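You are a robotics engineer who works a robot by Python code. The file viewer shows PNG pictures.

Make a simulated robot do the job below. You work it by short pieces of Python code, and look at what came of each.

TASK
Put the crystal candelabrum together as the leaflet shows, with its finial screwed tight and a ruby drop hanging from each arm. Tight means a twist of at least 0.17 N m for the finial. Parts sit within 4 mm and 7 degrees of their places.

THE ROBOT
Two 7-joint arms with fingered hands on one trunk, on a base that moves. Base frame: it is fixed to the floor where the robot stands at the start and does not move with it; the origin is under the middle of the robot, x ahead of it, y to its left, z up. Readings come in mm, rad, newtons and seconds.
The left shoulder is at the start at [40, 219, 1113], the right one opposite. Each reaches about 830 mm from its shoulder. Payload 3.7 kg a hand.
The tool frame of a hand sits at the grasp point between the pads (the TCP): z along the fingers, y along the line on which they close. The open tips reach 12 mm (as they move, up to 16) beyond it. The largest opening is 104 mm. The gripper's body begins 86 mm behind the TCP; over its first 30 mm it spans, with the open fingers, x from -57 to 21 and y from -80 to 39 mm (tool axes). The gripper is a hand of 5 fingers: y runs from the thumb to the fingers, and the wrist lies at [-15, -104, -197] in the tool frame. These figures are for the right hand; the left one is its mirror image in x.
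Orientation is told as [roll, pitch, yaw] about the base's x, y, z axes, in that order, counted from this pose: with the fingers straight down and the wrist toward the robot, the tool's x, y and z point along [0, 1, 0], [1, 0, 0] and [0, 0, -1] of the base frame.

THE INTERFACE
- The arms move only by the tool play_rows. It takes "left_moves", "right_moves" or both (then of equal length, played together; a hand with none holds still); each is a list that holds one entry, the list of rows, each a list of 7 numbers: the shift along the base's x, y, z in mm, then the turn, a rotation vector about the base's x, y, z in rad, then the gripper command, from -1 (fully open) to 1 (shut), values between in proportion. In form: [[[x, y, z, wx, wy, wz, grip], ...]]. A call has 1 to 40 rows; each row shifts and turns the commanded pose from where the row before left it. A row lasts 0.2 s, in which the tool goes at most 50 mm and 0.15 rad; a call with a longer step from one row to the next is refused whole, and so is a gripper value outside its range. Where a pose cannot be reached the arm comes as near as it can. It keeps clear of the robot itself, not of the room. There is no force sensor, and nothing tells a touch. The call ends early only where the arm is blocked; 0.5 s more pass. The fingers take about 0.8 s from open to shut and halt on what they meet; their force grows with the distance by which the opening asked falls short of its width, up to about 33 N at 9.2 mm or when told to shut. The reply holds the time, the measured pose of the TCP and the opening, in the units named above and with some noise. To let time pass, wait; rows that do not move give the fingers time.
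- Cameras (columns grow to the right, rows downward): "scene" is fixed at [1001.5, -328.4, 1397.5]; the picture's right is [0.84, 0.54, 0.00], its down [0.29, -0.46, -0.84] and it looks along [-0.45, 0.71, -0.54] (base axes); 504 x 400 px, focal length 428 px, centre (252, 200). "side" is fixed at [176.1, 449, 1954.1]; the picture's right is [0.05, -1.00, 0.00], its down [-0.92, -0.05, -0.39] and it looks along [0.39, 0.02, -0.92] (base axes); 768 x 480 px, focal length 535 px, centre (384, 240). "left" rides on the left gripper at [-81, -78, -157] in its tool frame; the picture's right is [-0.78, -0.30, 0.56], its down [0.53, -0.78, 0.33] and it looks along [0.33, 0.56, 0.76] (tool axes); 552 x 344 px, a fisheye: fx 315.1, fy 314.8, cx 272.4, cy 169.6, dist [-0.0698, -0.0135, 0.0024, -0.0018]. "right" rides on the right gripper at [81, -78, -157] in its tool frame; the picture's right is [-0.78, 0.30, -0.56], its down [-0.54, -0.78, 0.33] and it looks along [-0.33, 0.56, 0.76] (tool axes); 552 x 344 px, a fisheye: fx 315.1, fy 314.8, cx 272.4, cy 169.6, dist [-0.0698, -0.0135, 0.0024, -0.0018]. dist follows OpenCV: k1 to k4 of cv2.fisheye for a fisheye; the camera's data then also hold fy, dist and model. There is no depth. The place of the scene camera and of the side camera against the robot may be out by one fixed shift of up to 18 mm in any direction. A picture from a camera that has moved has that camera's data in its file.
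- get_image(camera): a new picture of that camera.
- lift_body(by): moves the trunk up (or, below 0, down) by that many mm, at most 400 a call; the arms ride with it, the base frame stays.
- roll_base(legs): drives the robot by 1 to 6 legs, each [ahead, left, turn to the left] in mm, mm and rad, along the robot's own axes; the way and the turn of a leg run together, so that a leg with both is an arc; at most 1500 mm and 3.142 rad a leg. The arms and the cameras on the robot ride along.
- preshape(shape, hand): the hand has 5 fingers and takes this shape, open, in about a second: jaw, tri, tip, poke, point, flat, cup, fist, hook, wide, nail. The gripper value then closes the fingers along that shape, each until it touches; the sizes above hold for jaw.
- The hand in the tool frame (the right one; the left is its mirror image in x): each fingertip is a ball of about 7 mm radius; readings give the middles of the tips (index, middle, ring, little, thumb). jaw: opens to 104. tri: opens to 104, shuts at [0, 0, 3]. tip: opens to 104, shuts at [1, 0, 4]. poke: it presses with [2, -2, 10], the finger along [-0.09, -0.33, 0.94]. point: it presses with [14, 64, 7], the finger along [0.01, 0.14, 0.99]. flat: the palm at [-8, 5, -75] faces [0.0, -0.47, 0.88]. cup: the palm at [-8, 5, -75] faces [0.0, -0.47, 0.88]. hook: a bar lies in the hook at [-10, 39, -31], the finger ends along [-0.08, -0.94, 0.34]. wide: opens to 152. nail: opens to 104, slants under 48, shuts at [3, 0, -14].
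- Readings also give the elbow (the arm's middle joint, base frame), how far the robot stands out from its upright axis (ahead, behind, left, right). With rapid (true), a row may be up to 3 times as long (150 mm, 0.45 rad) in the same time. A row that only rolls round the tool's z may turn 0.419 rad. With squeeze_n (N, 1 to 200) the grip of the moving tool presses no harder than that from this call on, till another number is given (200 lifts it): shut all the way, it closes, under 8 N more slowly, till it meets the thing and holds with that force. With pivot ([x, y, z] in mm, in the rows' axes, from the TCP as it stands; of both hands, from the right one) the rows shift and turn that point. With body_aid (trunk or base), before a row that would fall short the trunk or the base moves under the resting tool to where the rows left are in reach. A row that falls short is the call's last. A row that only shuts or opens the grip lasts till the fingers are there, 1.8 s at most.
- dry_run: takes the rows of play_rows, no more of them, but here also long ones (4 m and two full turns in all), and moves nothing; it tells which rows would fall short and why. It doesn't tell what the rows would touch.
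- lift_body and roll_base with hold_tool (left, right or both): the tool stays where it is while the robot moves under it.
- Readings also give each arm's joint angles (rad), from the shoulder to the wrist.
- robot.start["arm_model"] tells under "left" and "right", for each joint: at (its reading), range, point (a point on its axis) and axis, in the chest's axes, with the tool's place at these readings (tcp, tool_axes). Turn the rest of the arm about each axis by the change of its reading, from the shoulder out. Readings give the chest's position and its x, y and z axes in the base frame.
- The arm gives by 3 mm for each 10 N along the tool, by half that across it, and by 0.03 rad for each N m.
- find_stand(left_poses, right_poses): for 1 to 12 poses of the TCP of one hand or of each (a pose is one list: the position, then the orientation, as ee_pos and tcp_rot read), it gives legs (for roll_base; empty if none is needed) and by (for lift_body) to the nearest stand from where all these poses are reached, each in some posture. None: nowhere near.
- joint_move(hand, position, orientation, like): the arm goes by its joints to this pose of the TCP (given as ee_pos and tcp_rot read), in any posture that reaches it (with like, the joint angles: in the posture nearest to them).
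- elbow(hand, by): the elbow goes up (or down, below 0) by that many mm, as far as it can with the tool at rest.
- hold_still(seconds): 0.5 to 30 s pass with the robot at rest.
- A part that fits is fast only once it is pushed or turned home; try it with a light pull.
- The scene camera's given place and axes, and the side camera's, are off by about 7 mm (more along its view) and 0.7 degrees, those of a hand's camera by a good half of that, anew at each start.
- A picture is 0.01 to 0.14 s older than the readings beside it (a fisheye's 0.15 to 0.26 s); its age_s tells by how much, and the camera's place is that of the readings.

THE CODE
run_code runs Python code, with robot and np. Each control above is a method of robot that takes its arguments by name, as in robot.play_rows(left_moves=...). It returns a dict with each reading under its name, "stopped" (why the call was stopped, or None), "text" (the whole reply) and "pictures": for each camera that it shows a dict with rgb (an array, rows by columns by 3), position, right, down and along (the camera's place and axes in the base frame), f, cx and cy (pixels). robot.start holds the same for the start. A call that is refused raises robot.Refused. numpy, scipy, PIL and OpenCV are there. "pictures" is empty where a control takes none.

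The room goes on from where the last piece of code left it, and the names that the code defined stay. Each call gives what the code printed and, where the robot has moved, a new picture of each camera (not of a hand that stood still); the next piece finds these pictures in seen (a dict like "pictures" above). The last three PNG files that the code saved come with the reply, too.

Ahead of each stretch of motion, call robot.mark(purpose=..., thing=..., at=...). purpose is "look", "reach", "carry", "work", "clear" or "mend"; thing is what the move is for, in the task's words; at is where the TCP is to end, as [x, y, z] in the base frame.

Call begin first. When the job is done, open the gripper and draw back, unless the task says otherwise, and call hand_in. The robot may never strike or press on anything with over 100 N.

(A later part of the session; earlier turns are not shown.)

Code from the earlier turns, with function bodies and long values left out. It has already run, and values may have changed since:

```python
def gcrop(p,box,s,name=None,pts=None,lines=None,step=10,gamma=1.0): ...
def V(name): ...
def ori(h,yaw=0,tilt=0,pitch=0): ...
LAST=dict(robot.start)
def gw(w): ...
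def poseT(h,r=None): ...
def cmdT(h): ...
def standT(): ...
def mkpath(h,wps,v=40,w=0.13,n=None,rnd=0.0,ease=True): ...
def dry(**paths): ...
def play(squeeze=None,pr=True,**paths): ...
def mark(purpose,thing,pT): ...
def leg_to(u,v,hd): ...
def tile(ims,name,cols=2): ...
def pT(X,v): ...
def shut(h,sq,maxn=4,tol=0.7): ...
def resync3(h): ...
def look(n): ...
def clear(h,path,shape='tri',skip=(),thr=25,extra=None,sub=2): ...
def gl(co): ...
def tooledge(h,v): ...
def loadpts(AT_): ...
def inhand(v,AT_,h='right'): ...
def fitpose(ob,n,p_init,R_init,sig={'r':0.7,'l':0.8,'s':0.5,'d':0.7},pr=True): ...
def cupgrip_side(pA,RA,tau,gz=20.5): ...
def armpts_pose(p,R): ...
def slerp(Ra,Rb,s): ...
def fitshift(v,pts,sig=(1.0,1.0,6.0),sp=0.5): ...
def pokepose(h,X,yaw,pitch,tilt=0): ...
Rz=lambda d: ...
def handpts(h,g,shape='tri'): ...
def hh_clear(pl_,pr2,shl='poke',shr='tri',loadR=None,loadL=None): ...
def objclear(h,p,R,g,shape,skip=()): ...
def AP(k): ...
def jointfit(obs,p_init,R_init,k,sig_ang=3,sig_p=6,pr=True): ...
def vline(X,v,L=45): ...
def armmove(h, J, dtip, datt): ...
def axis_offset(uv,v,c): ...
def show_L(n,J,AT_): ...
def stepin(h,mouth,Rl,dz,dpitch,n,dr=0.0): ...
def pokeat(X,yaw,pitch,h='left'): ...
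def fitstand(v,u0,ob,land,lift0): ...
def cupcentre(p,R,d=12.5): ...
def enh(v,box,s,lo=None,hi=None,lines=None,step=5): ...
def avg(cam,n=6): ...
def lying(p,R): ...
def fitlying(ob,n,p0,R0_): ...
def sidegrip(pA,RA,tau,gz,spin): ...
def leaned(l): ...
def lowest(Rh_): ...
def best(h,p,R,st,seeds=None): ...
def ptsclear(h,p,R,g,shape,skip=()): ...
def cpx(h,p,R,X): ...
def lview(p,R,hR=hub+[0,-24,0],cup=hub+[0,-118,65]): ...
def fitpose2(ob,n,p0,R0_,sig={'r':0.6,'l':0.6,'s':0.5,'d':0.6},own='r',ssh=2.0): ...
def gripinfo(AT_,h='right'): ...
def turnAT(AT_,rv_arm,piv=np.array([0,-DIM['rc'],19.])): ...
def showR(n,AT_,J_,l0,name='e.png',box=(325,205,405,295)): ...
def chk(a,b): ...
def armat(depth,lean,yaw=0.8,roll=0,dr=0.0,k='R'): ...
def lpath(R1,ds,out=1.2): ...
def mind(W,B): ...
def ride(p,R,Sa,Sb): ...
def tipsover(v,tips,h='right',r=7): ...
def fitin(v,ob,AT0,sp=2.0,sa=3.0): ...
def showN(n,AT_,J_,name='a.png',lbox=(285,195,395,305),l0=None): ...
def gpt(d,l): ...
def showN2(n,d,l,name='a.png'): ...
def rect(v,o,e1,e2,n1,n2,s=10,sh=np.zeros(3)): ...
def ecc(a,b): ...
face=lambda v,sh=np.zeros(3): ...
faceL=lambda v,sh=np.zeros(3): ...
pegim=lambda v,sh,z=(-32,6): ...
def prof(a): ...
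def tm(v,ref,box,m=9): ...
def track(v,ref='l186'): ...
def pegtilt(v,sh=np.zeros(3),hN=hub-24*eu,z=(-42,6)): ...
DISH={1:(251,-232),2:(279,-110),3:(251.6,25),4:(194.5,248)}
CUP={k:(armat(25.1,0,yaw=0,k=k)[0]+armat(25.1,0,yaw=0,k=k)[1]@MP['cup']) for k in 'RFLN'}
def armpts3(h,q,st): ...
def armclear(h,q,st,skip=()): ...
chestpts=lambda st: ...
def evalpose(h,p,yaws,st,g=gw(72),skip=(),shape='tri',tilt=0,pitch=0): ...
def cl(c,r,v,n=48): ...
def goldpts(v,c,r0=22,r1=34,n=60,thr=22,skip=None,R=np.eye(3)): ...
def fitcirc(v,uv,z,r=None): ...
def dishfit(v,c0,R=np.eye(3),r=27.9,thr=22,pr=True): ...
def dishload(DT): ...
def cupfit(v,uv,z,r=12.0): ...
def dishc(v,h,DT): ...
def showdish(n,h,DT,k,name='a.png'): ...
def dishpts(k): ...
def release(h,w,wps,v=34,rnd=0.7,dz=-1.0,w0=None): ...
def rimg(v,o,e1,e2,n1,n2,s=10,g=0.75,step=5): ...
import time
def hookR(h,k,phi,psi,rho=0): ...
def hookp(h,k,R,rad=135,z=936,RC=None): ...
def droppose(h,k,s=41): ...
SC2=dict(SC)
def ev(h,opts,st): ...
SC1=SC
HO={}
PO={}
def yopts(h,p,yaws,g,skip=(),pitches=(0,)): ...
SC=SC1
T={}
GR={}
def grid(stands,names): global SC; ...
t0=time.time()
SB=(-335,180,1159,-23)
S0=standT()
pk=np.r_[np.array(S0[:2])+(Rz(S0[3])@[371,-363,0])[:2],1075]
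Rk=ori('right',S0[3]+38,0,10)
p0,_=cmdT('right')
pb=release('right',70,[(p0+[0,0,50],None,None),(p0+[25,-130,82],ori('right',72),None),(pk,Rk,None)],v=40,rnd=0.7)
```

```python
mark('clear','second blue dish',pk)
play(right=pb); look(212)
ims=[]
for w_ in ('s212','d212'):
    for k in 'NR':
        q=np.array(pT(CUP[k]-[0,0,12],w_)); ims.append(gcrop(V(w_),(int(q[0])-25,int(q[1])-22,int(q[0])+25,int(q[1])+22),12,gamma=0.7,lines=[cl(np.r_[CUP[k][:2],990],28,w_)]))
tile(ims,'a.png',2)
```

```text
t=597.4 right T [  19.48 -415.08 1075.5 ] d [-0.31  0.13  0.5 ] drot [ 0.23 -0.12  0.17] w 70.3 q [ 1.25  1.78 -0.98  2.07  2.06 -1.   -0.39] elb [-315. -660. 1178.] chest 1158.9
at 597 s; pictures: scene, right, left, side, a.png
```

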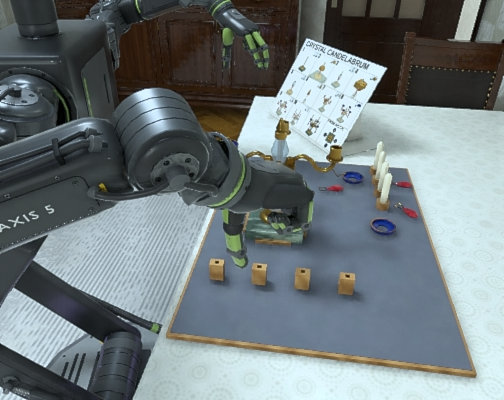

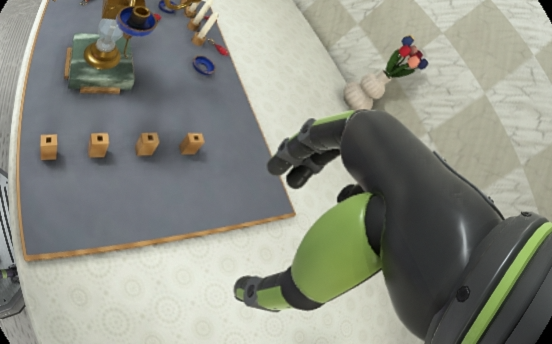

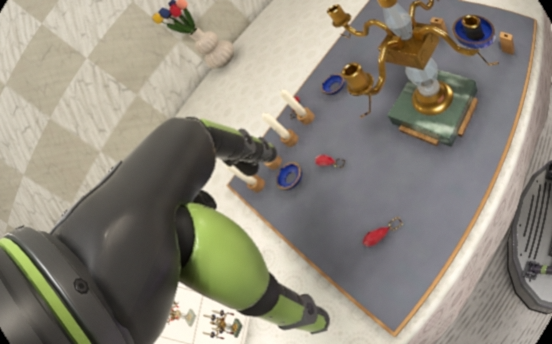

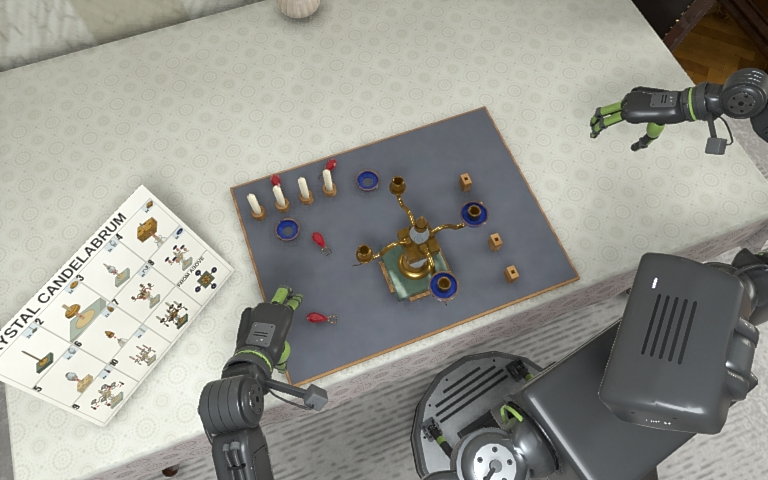

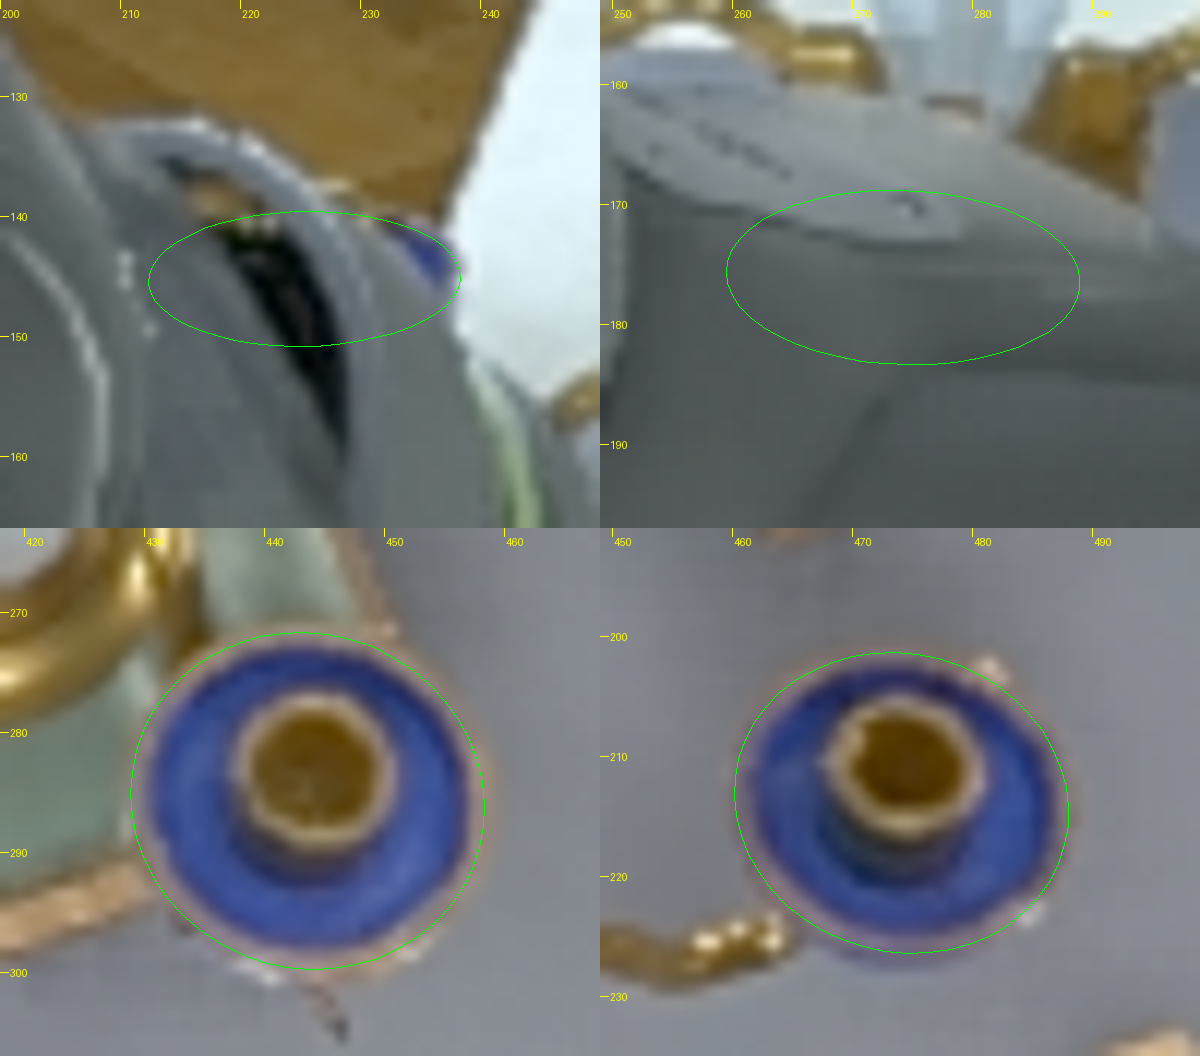

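```python
SB=(-345,185,1159,-22)
mark('reach','third blue dish',(252,24,803))
r=robot.roll_base(legs=[leg_to(SB[0],SB[1],SB[3])]); print(r['stopped']); LAST.update(r); resync3('left'); resync3('right')
print(np.round(standT(),1),np.round(cmdT('left')[0],1),np.round(poseT('left')[0],1),LAST['left_joint angles']); look(213)
```

```text
None
[-347.8  185.8 1158.4  -21.4] [ 136.4  385.8 1081.7] [ 136.2  387.1 1081.4] [1.559, 1.716, -1.213, 2.026, 2.021, -1.107, -0.384]
at 600 s; pictures: scene, right, left, side
```

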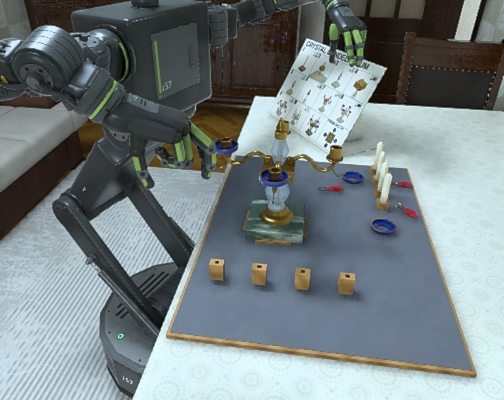

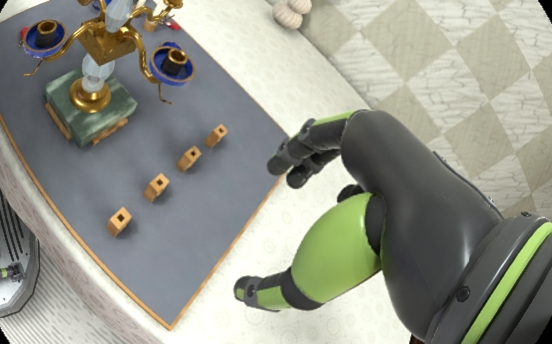

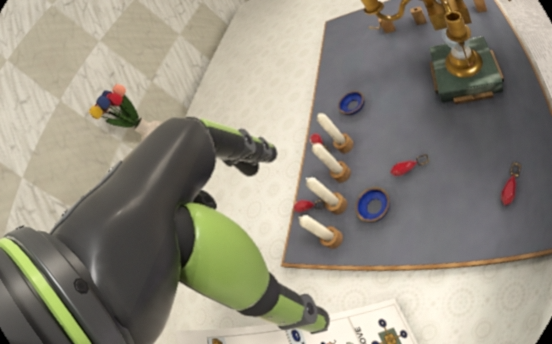

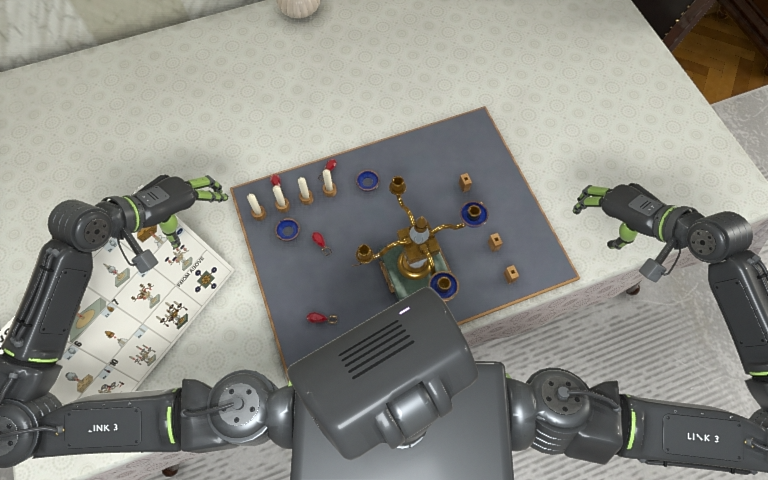

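```python
for k in (3,4):
    uv=goldpts('l213',(*DISH[k],800),thr=10); print(k,len(uv),np.round(fitcirc('l213',uv,800,27.9)[0],1) if len(uv)>5 else None)
v='l213'
gcrop(V(v),(290,0,552,260),4,'a.png',lines=[cl(CUP[k],12,v) for k in 'FL']+[cl(np.r_[DISH[k],800],27.9,v) for k in (3,4)],gamma=0.8)
print({k:np.round(a[:,:3].mean(0)) for k,a in handpts('left',0,'tri').items()}); print(np.round(handpts('left',0,'tri')['cam']))
st=standT()
for y in (-55,-60,-65,-70):
    R=ori('left',y); p=np.array([252,24,803.]); sc,q=best('left',p,R,st,seeds=[LAST['left_joint angles']])[0]
    print(y,[objclear('left',p+[0,0,dz],R,gw(70),'tri',skip=('dish3',)) for dz in (0,25,50)],sc,q,armclear('left',q,st))
```

```text
3 17 [253.7  24.2  27. ]
4 56 [196.7 249.5  27. ]
{'index': array([ -8.,  36., -37.]), 'middle': array([  9.,  36., -37.]), 'thumb': array([  0., -41., -39.]), 'folded': array([ 36.,  16., -56.]), 'palm': array([  18.,  -25., -120.]), 'cam': array([ -50.,  -88., -172.])}
[[ -81.  -78. -157.   20.]
 [ -81.  -81. -161.   20.]
 [ -81.  -83. -166.   20.]
 [ -81.  -86. -170.   20.]
 [ -70.  -86. -170.   12.]
 [ -65.  -87. -171.   12.]
 [ -60.  -88. -172.   12.]
 [ -55.  -88. -172.   12.]
 [ -50.  -89. -173.   12.]
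 [ -45.  -90. -174.   12.]
 [ -40.  -90. -175.   12.]
 [ -35.  -91. -176.   12.]
 [ -30.  -92. -177.   12.]
 [ -25.  -93. -178.   12.]
 [ -20.  -94. -178.   12.]
 [ -15.  -94. -179.   12.]
 [ -10.  -95. -180.   12.]]
-55 [(11.1, 'cam', 'armF'), (8.9, 'cam', 'armF'), (14.2, 'cam', 'armF')] 0.81 [ 1.14  0.41 -1.31  1.2   1.04 -0.86  0.22] ((29, 'candle3'), [63.0, 375.0, 1032.0])
-60 [(20.3, 'cam', 'armF'), (18.2, 'cam', 'armF'), (23.5, 'cam', 'armF')] 0.8 [ 1.14  0.4  -1.3   1.16  1.13 -0.85  0.06] ((26, 'candle3'), [63.0, 372.0, 1031.0])
-65 [(18.8, 'palm', 'candle3'), (27.7, 'cam', 'armF'), (33.1, 'cam', 'armF')] 0.8 [ 1.14  0.39 -1.28  1.12  1.22 -0.85 -0.1 ] ((24, 'candle3'), [63.0, 368.0, 1031.0])
-70 [(17.2, 'palm', 'candle3'), (33.7, 'palm', 'candle3'), (37.5, 'thumb', 'candle3')] 0.78 [ 1.13  0.38 -1.25  1.08  1.31 -0.87 -0.27] ((20, 'candle3'), [62.0, 366.0, 1029.0])
at 600 s; pictures: a.png
```

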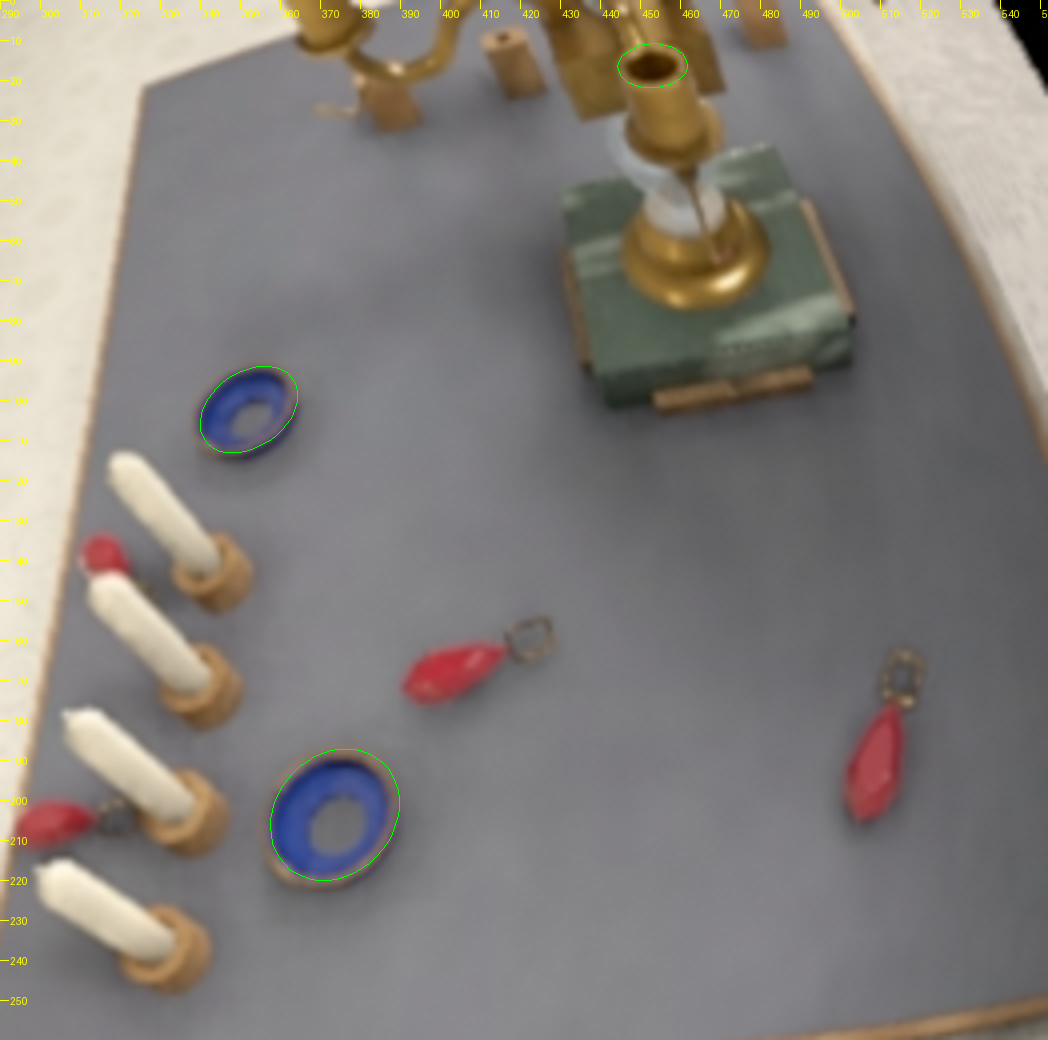

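```python
Rd=ori('left',-63); pre=np.array([253.5,24.3,842])
pb=mkpath('left',[((215,150,1030),None,None),((252,34,945),Rd,gw(70)),(pre,Rd,gw(70))],v=38,rnd=1.0)
clear('left',pb,thr=40,skip=('dish3',)); t_=dry(left=pb); print(t_)
if 'every row' in t_:
    play(left=pb+[pb[-1]]); look(214)
    uv=goldpts('l214',(253.5,24.3,800),thr=12); x,m,n_=fitcirc('l214',uv,800); print(np.round(x,2),m,n_)
    print('tooledge',np.round(tooledge('left','l214')[0],2))
    gcrop(V('l214'),(200,100,450,300),4,'a.png',lines=[cl(np.r_[x[:2],800],x[2],'l214')],gamma=0.8)
```

```text
left 16 rows; close: {'armF': (29.2, 'cam', 16), 'candle3': (39.6, 'thumb', 16)}
every row is in reach
left fingertips at the last pose, as now bent (base frame): [[880.0, 492.0, 838.0], [892.0, 506.0, 837.0], [850.0, 559.0, 896.0], [856.0, 570.0, 903.0], [793.0, 573.0, 840.0]]
t=604.3 left T [253.55  24.58 840.9 ] d [ 0.05  0.28 -1.1 ] drot [ 0.18  0.28 -0.1 ] w 71.4 q [ 1.3   0.44 -1.49  1.19  1.33 -0.81  0.04] elb [  76.  380. 1074.] chest 1156.4
[253.19  23.97  28.04] 0.08225842051168186 60
tooledge [253.41  24.08 840.63]
at 604 s; pictures: scene, left, side, a.png
```

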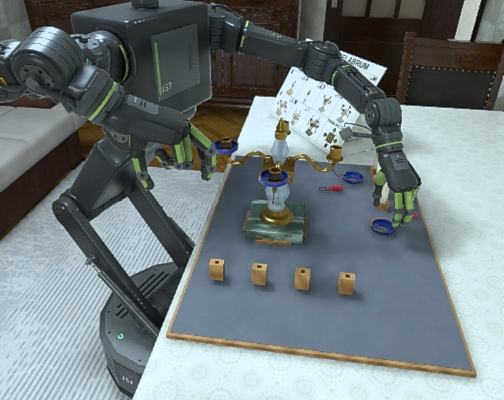

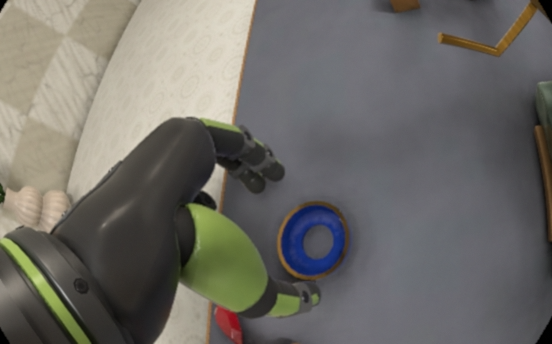

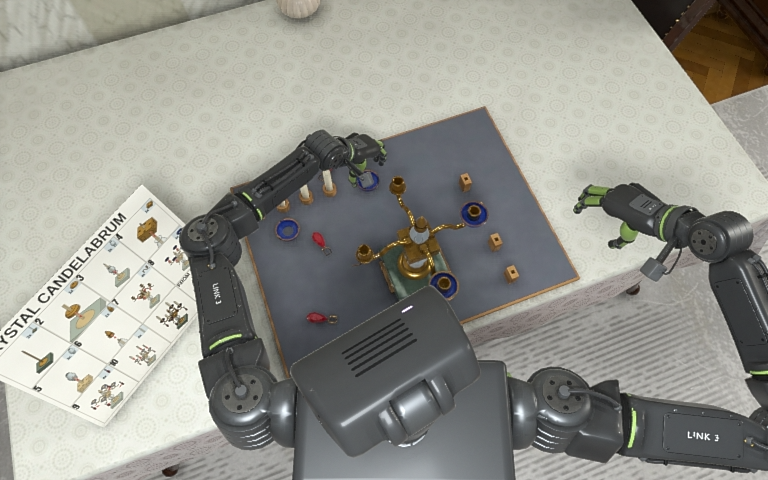

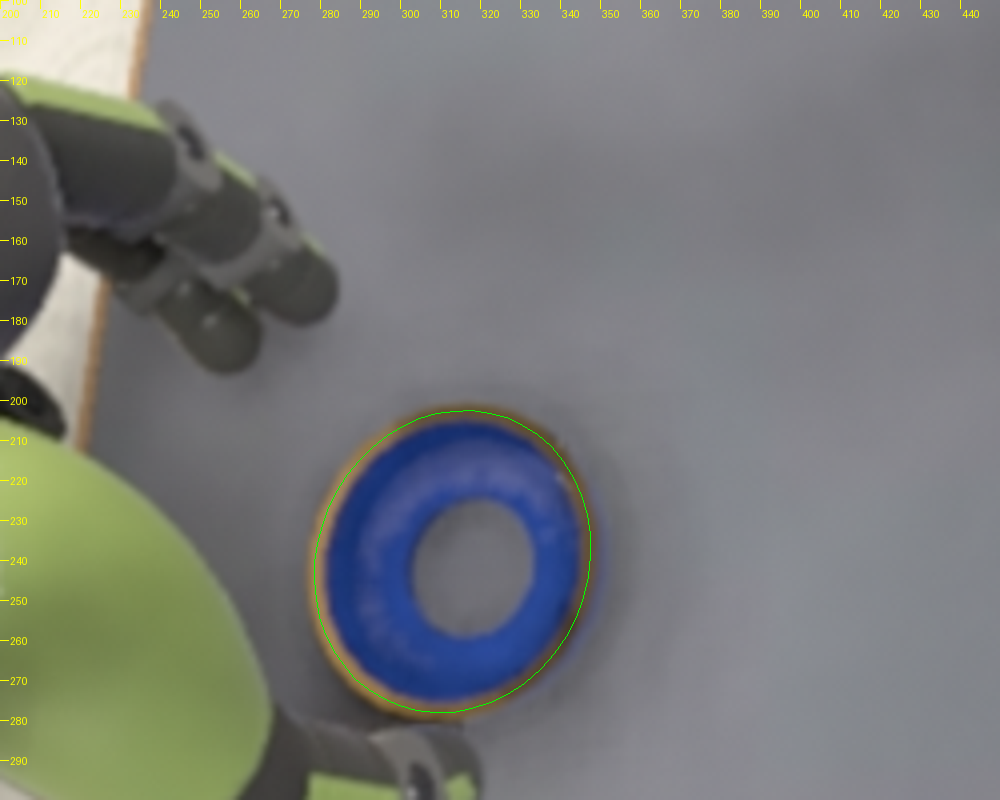

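```python
tg=np.r_[x[:2]+cmdT('left')[0][:2]-tooledge('left','l214')[0][:2],803.6]; print(tg)
pb=mkpath('left',[(tg,Rd,gw(70))],v=18); play(left=pb); shut('left',10)
mark('carry','third blue dish',np.r_[CUP['F'][:2],993])
pb=mkpath('left',[(tg+[0,0,27],Rd,1)],v=12); play(left=pb+[pb[-1]]); look(215)
c,tl=dishfit('l215',tg+[0,0,25],thr=12); tp,tR=tooledge('left','l215'); DT3=tR.T@(c-tp); print('DT',np.round(DT3,2),LAST['left_fingertips'])
gcrop(V('l215'),(190,110,390,290),5,'a.png',lines=[cl(c,27.9,'l215')],gamma=0.8)
```

```text
[253.28  24.19 803.6 ]
t=605.6 left T [254.12  24.87 801.9 ] d [ 0.84  0.68 -1.7 ] drot [ 0.08  0.23 -0.1 ] w 71.3 q [ 1.23  0.41 -1.49  1.13  1.32 -0.74  0.  ] elb [  71.  375. 1052.] chest 1156.4
widths [49.9, 49.4] [[-8.8, 31.7, 4.6], [8.7, 30.8, 3.7], [25.6, -7.2, -63.3], [36.4, -7.4, -68.5], [-0.2, -33.4, 2.3]]
t=607.5 left T [254.17  24.74 801.8 ] d [ 0.89  0.55 -1.8 ] drot [ 0.08  0.23 -0.1 ] w 49.4 q [ 1.23  0.41 -1.49  1.13  1.32 -0.74  0.  ] elb [  72.  374. 1052.] chest 1156.4
t=609.0 left T [253.13  24.88 829.9 ] d [-0.14  0.69 -0.7 ] drot [ 0.18  0.28 -0.1 ] w 49.4 q [ 1.28  0.43 -1.5   1.18  1.33 -0.78  0.03] elb [  76.  380. 1068.] chest 1157.4
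l215 dish [251.91  24.07 827.8    0.07   1.91] 51 0.19
DT [-0.91  1.81  0.62] [[-8.8, 31.7, 4.6], [8.7, 30.8, 3.7], [24.8, -4.7, -64.8], [36.4, -4.7, -69.2], [-0.2, -33.4, 2.3]]
at 609 s; pictures: scene, left, side, a.png
```

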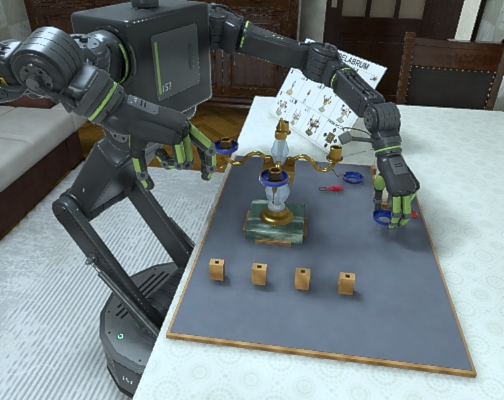

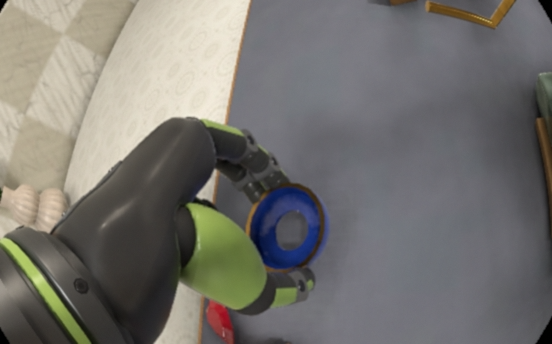

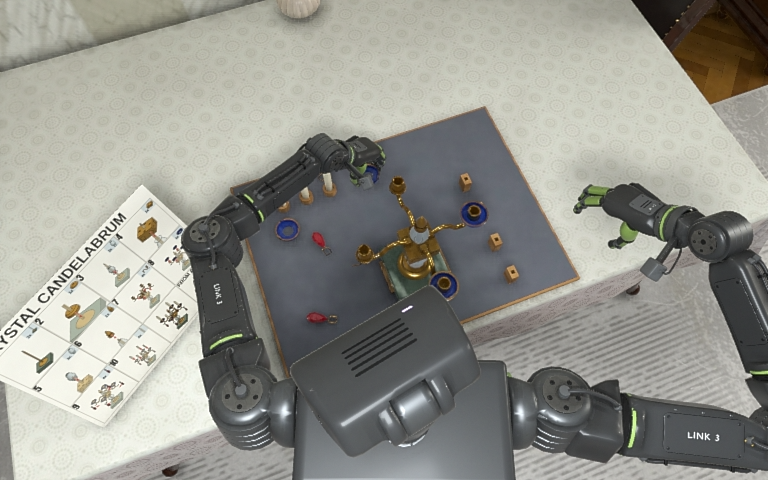

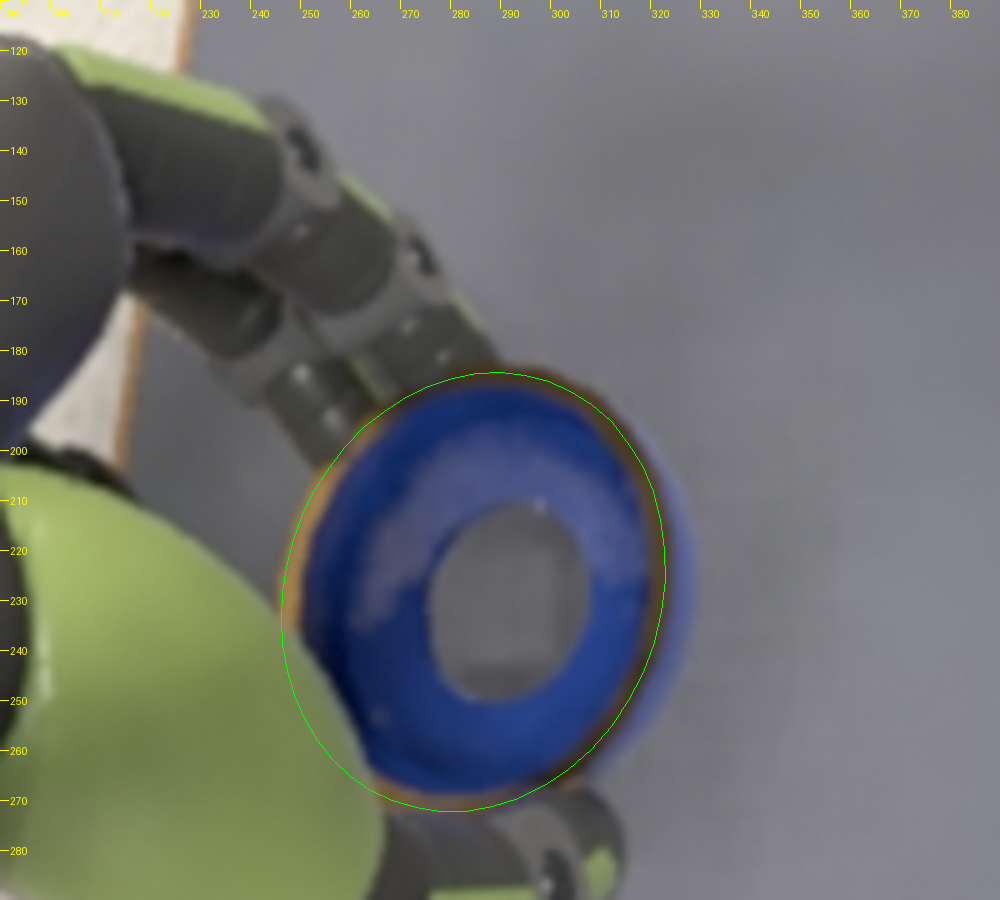

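```python
SC.pop('dish3',None)
RF=ori('left',-66); hv=np.r_[CUP['F'][:2],1021]-RF@DT3; print(hv)
p0,_=cmdT('left')
wps=[(p0+[-3,0,120],None,1),((205,16,1045),None,1),(hv+[12,2,26],RF,1),(hv,RF,1)]
pb=mkpath('left',wps,v=32,rnd=0.9); clear('left',pb,extra=dishload(DT3),thr=45); t_=dry(left=pb); print(t_)
if 'every row' in t_:
    play(left=pb+[pb[-1]]); look(216); c=showdish(216,'left',DT3,'F')
```

```text
[ 119.33    2.83 1021.62]
left 13 rows; close: {'mat': (33.2, 'load', 1), 'armF': (7.2, 'index', 13), 'candle3': (40.0, 'palm', 1)}
every row is in reach
left fingertips at the last pose, as now bent (base frame): [[745.0, 432.0, 1017.0], [756.0, 446.0, 1017.0], [740.0, 482.0, 1086.0], [748.0, 491.0, 1091.0], [702.0, 482.0, 1018.0]]
t=612.3 left T [ 122.08    2.4  1021.2 ] d [ 2.74 -0.43 -0.42] drot [ 0.16  0.2  -0.14] w 49.2 q [ 1.59  0.5  -1.42  1.74  1.32 -1.15  0.51] elb [  86.  396. 1166.] chest 1165.2
dish-cup by readings [ 2.1  1.2 16.3]
at 612 s; pictures: scene, left, side, a.png
```

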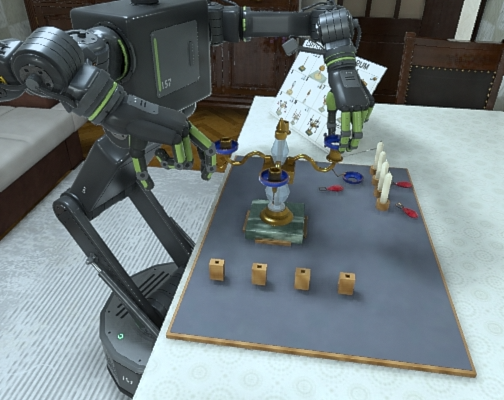

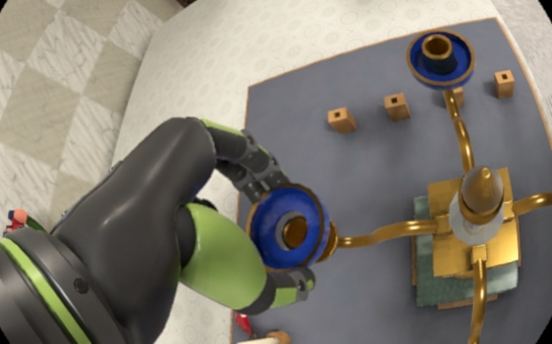

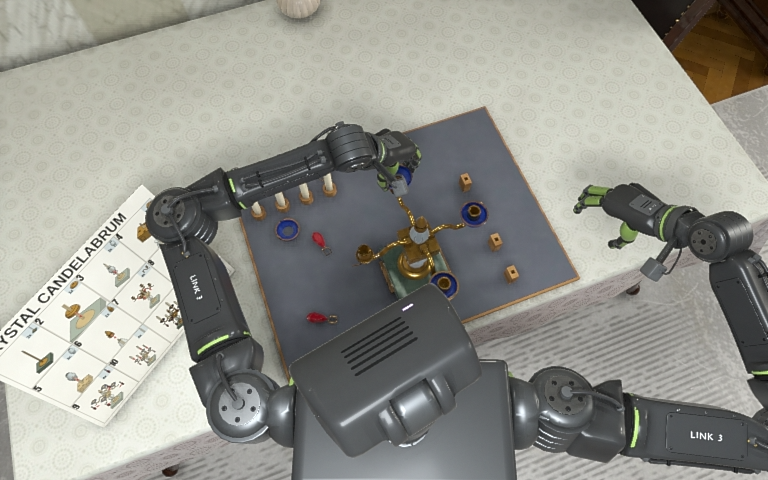

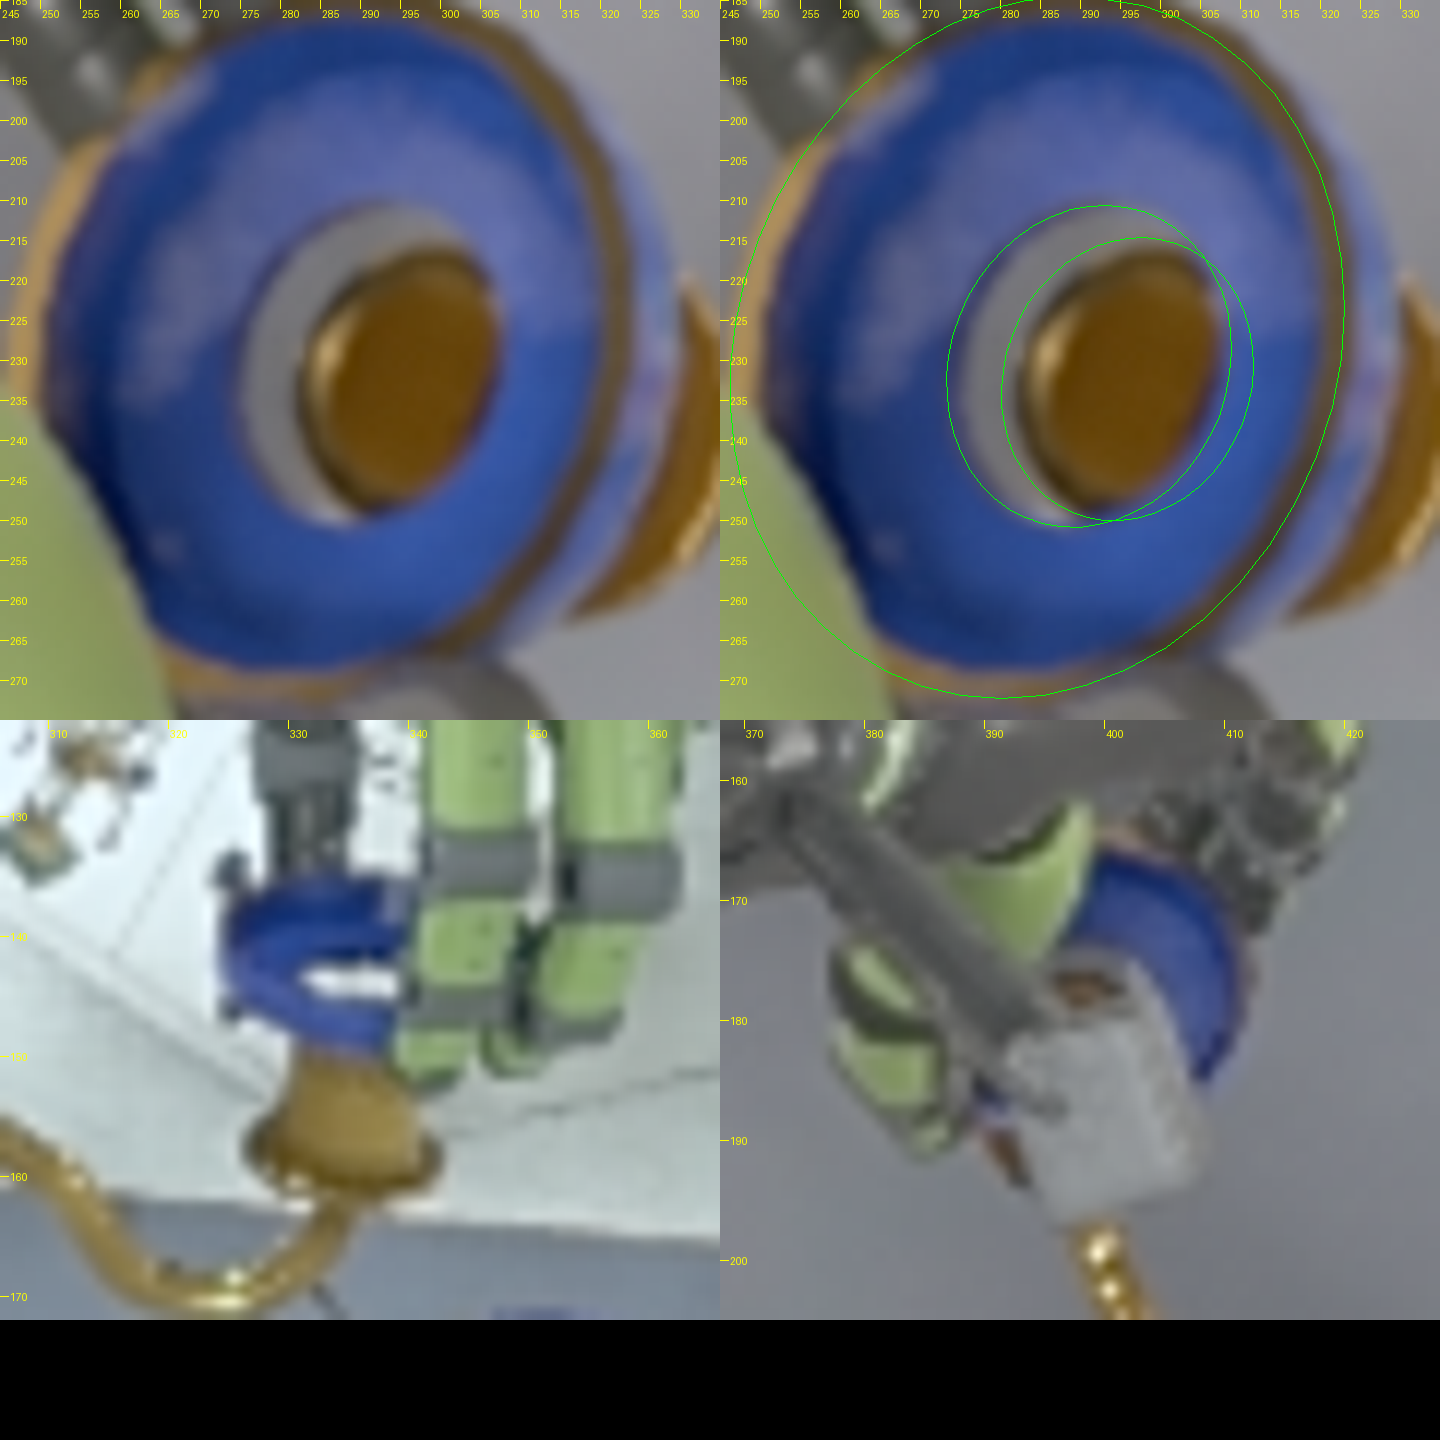

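```python
pts=[(303,216.5),(298.5,216),(293,217.3),(288,220.6),(284.3,225.3),(282.2,231),(282,237.5),(283.5,243.5),(287,248)]
cu=cupfit('l216',pts,1002.5); d_=cu-c; print(np.round(d_,2))
p0,_=cmdT('left'); tg=np.r_[p0[:2]+0.5*d_[:2],1014.5]; print(tg)
pb=mkpath('left',[(tg,RF,1)],n=3); play(left=pb+[pb[-1]]); look(217); c=showdish(217,'left',DT3,'F')
```

```text
cup [120.06   2.94] res 0.05
[ -1.29   0.96 -16.9 ]
[ 118.69    3.31 1014.5 ]
t=613.2 left T [ 120.98    1.69 1013.8 ] d [ 2.29 -1.62 -0.7 ] drot [ 0.19  0.15 -0.14] w 49.2 q [ 1.58  0.5  -1.43  1.75  1.31 -1.14  0.51] elb [  85.  398. 1162.] chest 1165.2
dish-cup by readings [1.6 0.9 9.9]
at 613 s; pictures: scene, left, side, a.png
```

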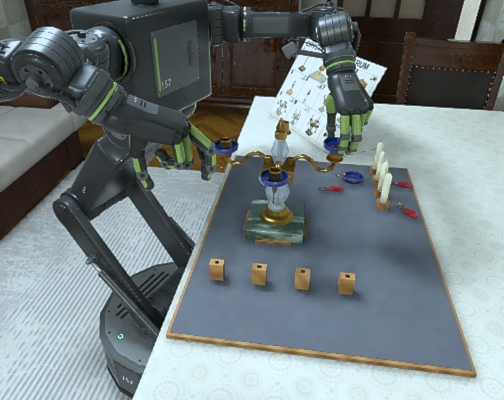

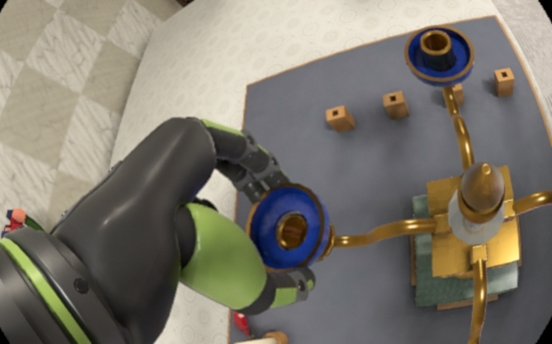

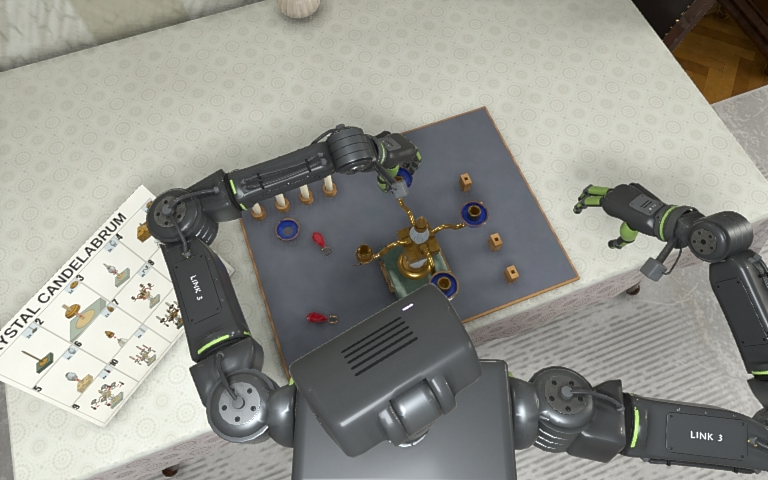

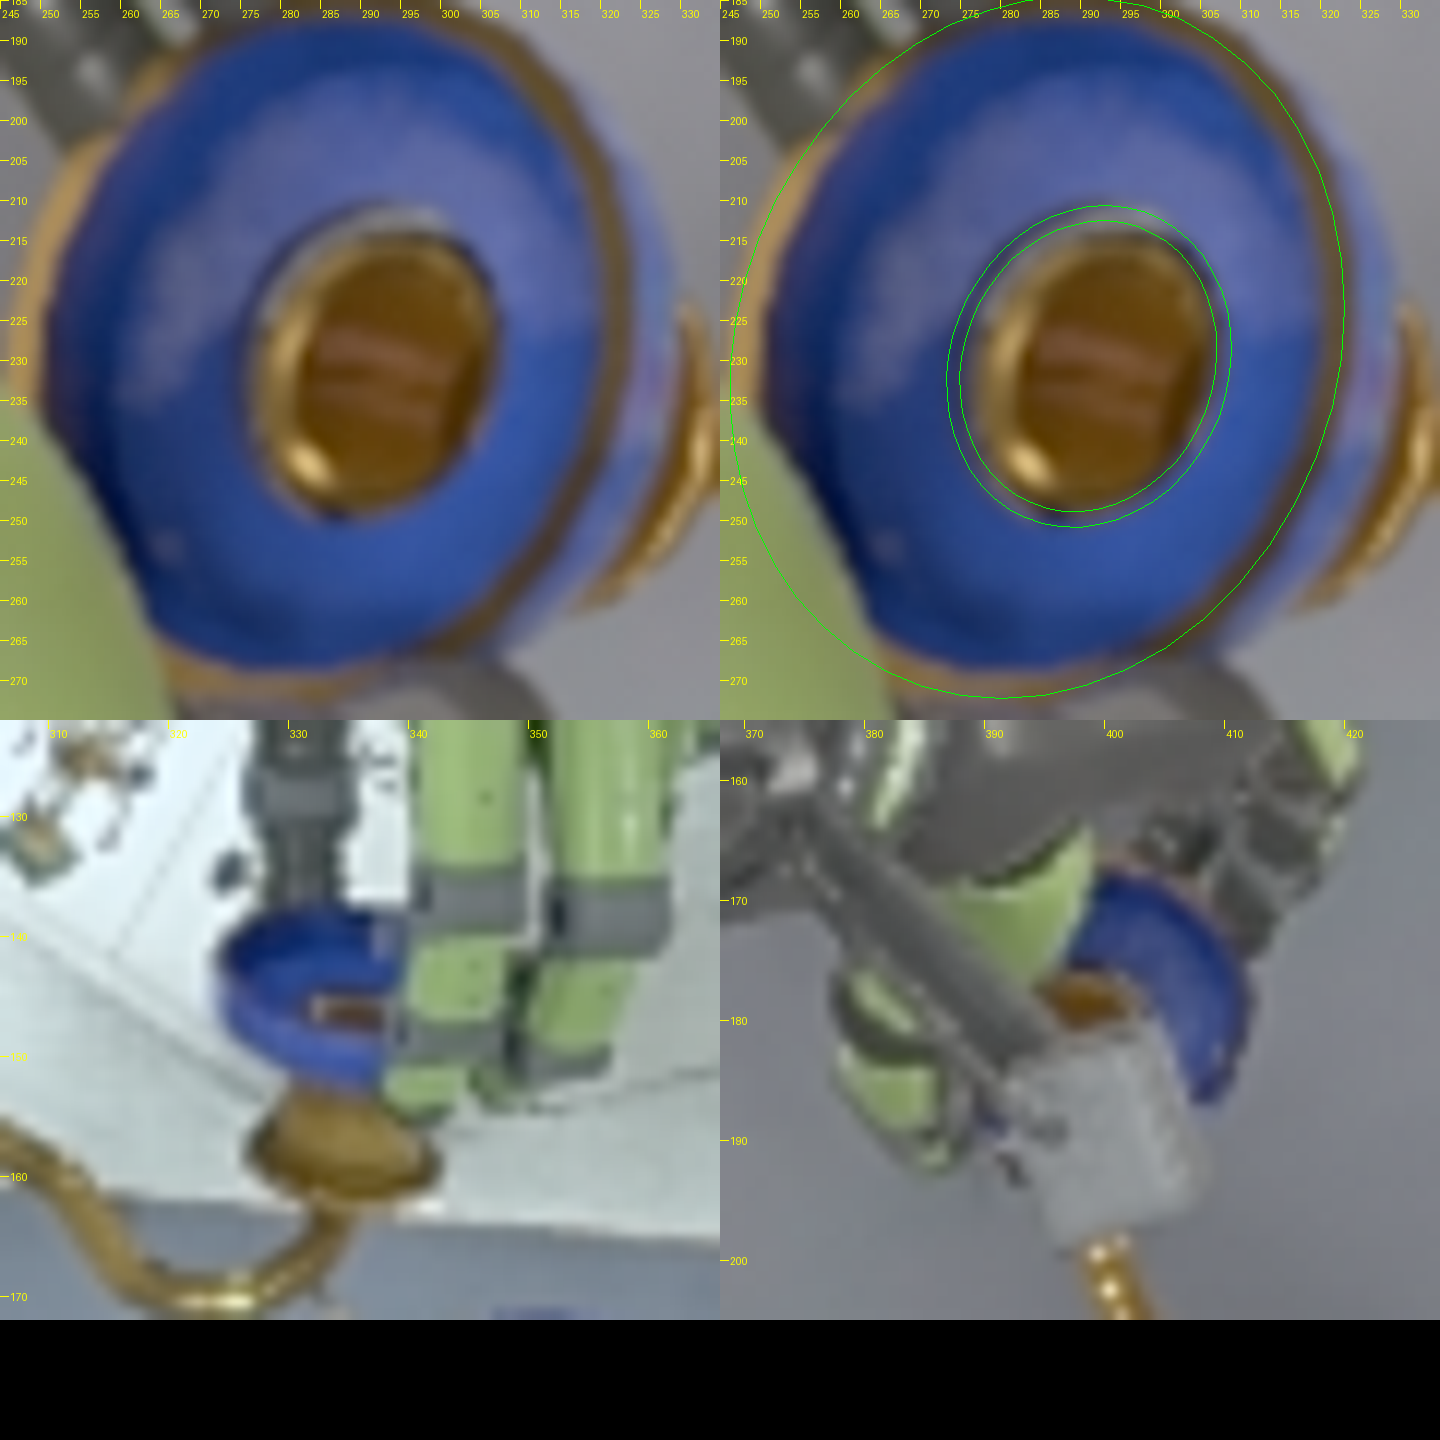

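```python
p0,_=cmdT('left'); tg=p0+[-0.5,0.4,-7]
pb=mkpath('left',[(tg,RF,1)],n=3); play(left=pb+[pb[-1]]); look(218); c=showdish(218,'left',DT3,'F')
```

```text
t=614.1 left T [ 120.27    3.01 1007.6 ] d [ 2.08 -0.7   0.1 ] drot [ 0.19  0.15 -0.14] w 49.2 q [ 1.57  0.51 -1.44  1.76  1.29 -1.13  0.52] elb [  87.  397. 1161.] chest 1165.2
dish-cup by readings [0.4 0.7 2.3]
at 614 s; pictures: scene, left, side, a.png
```

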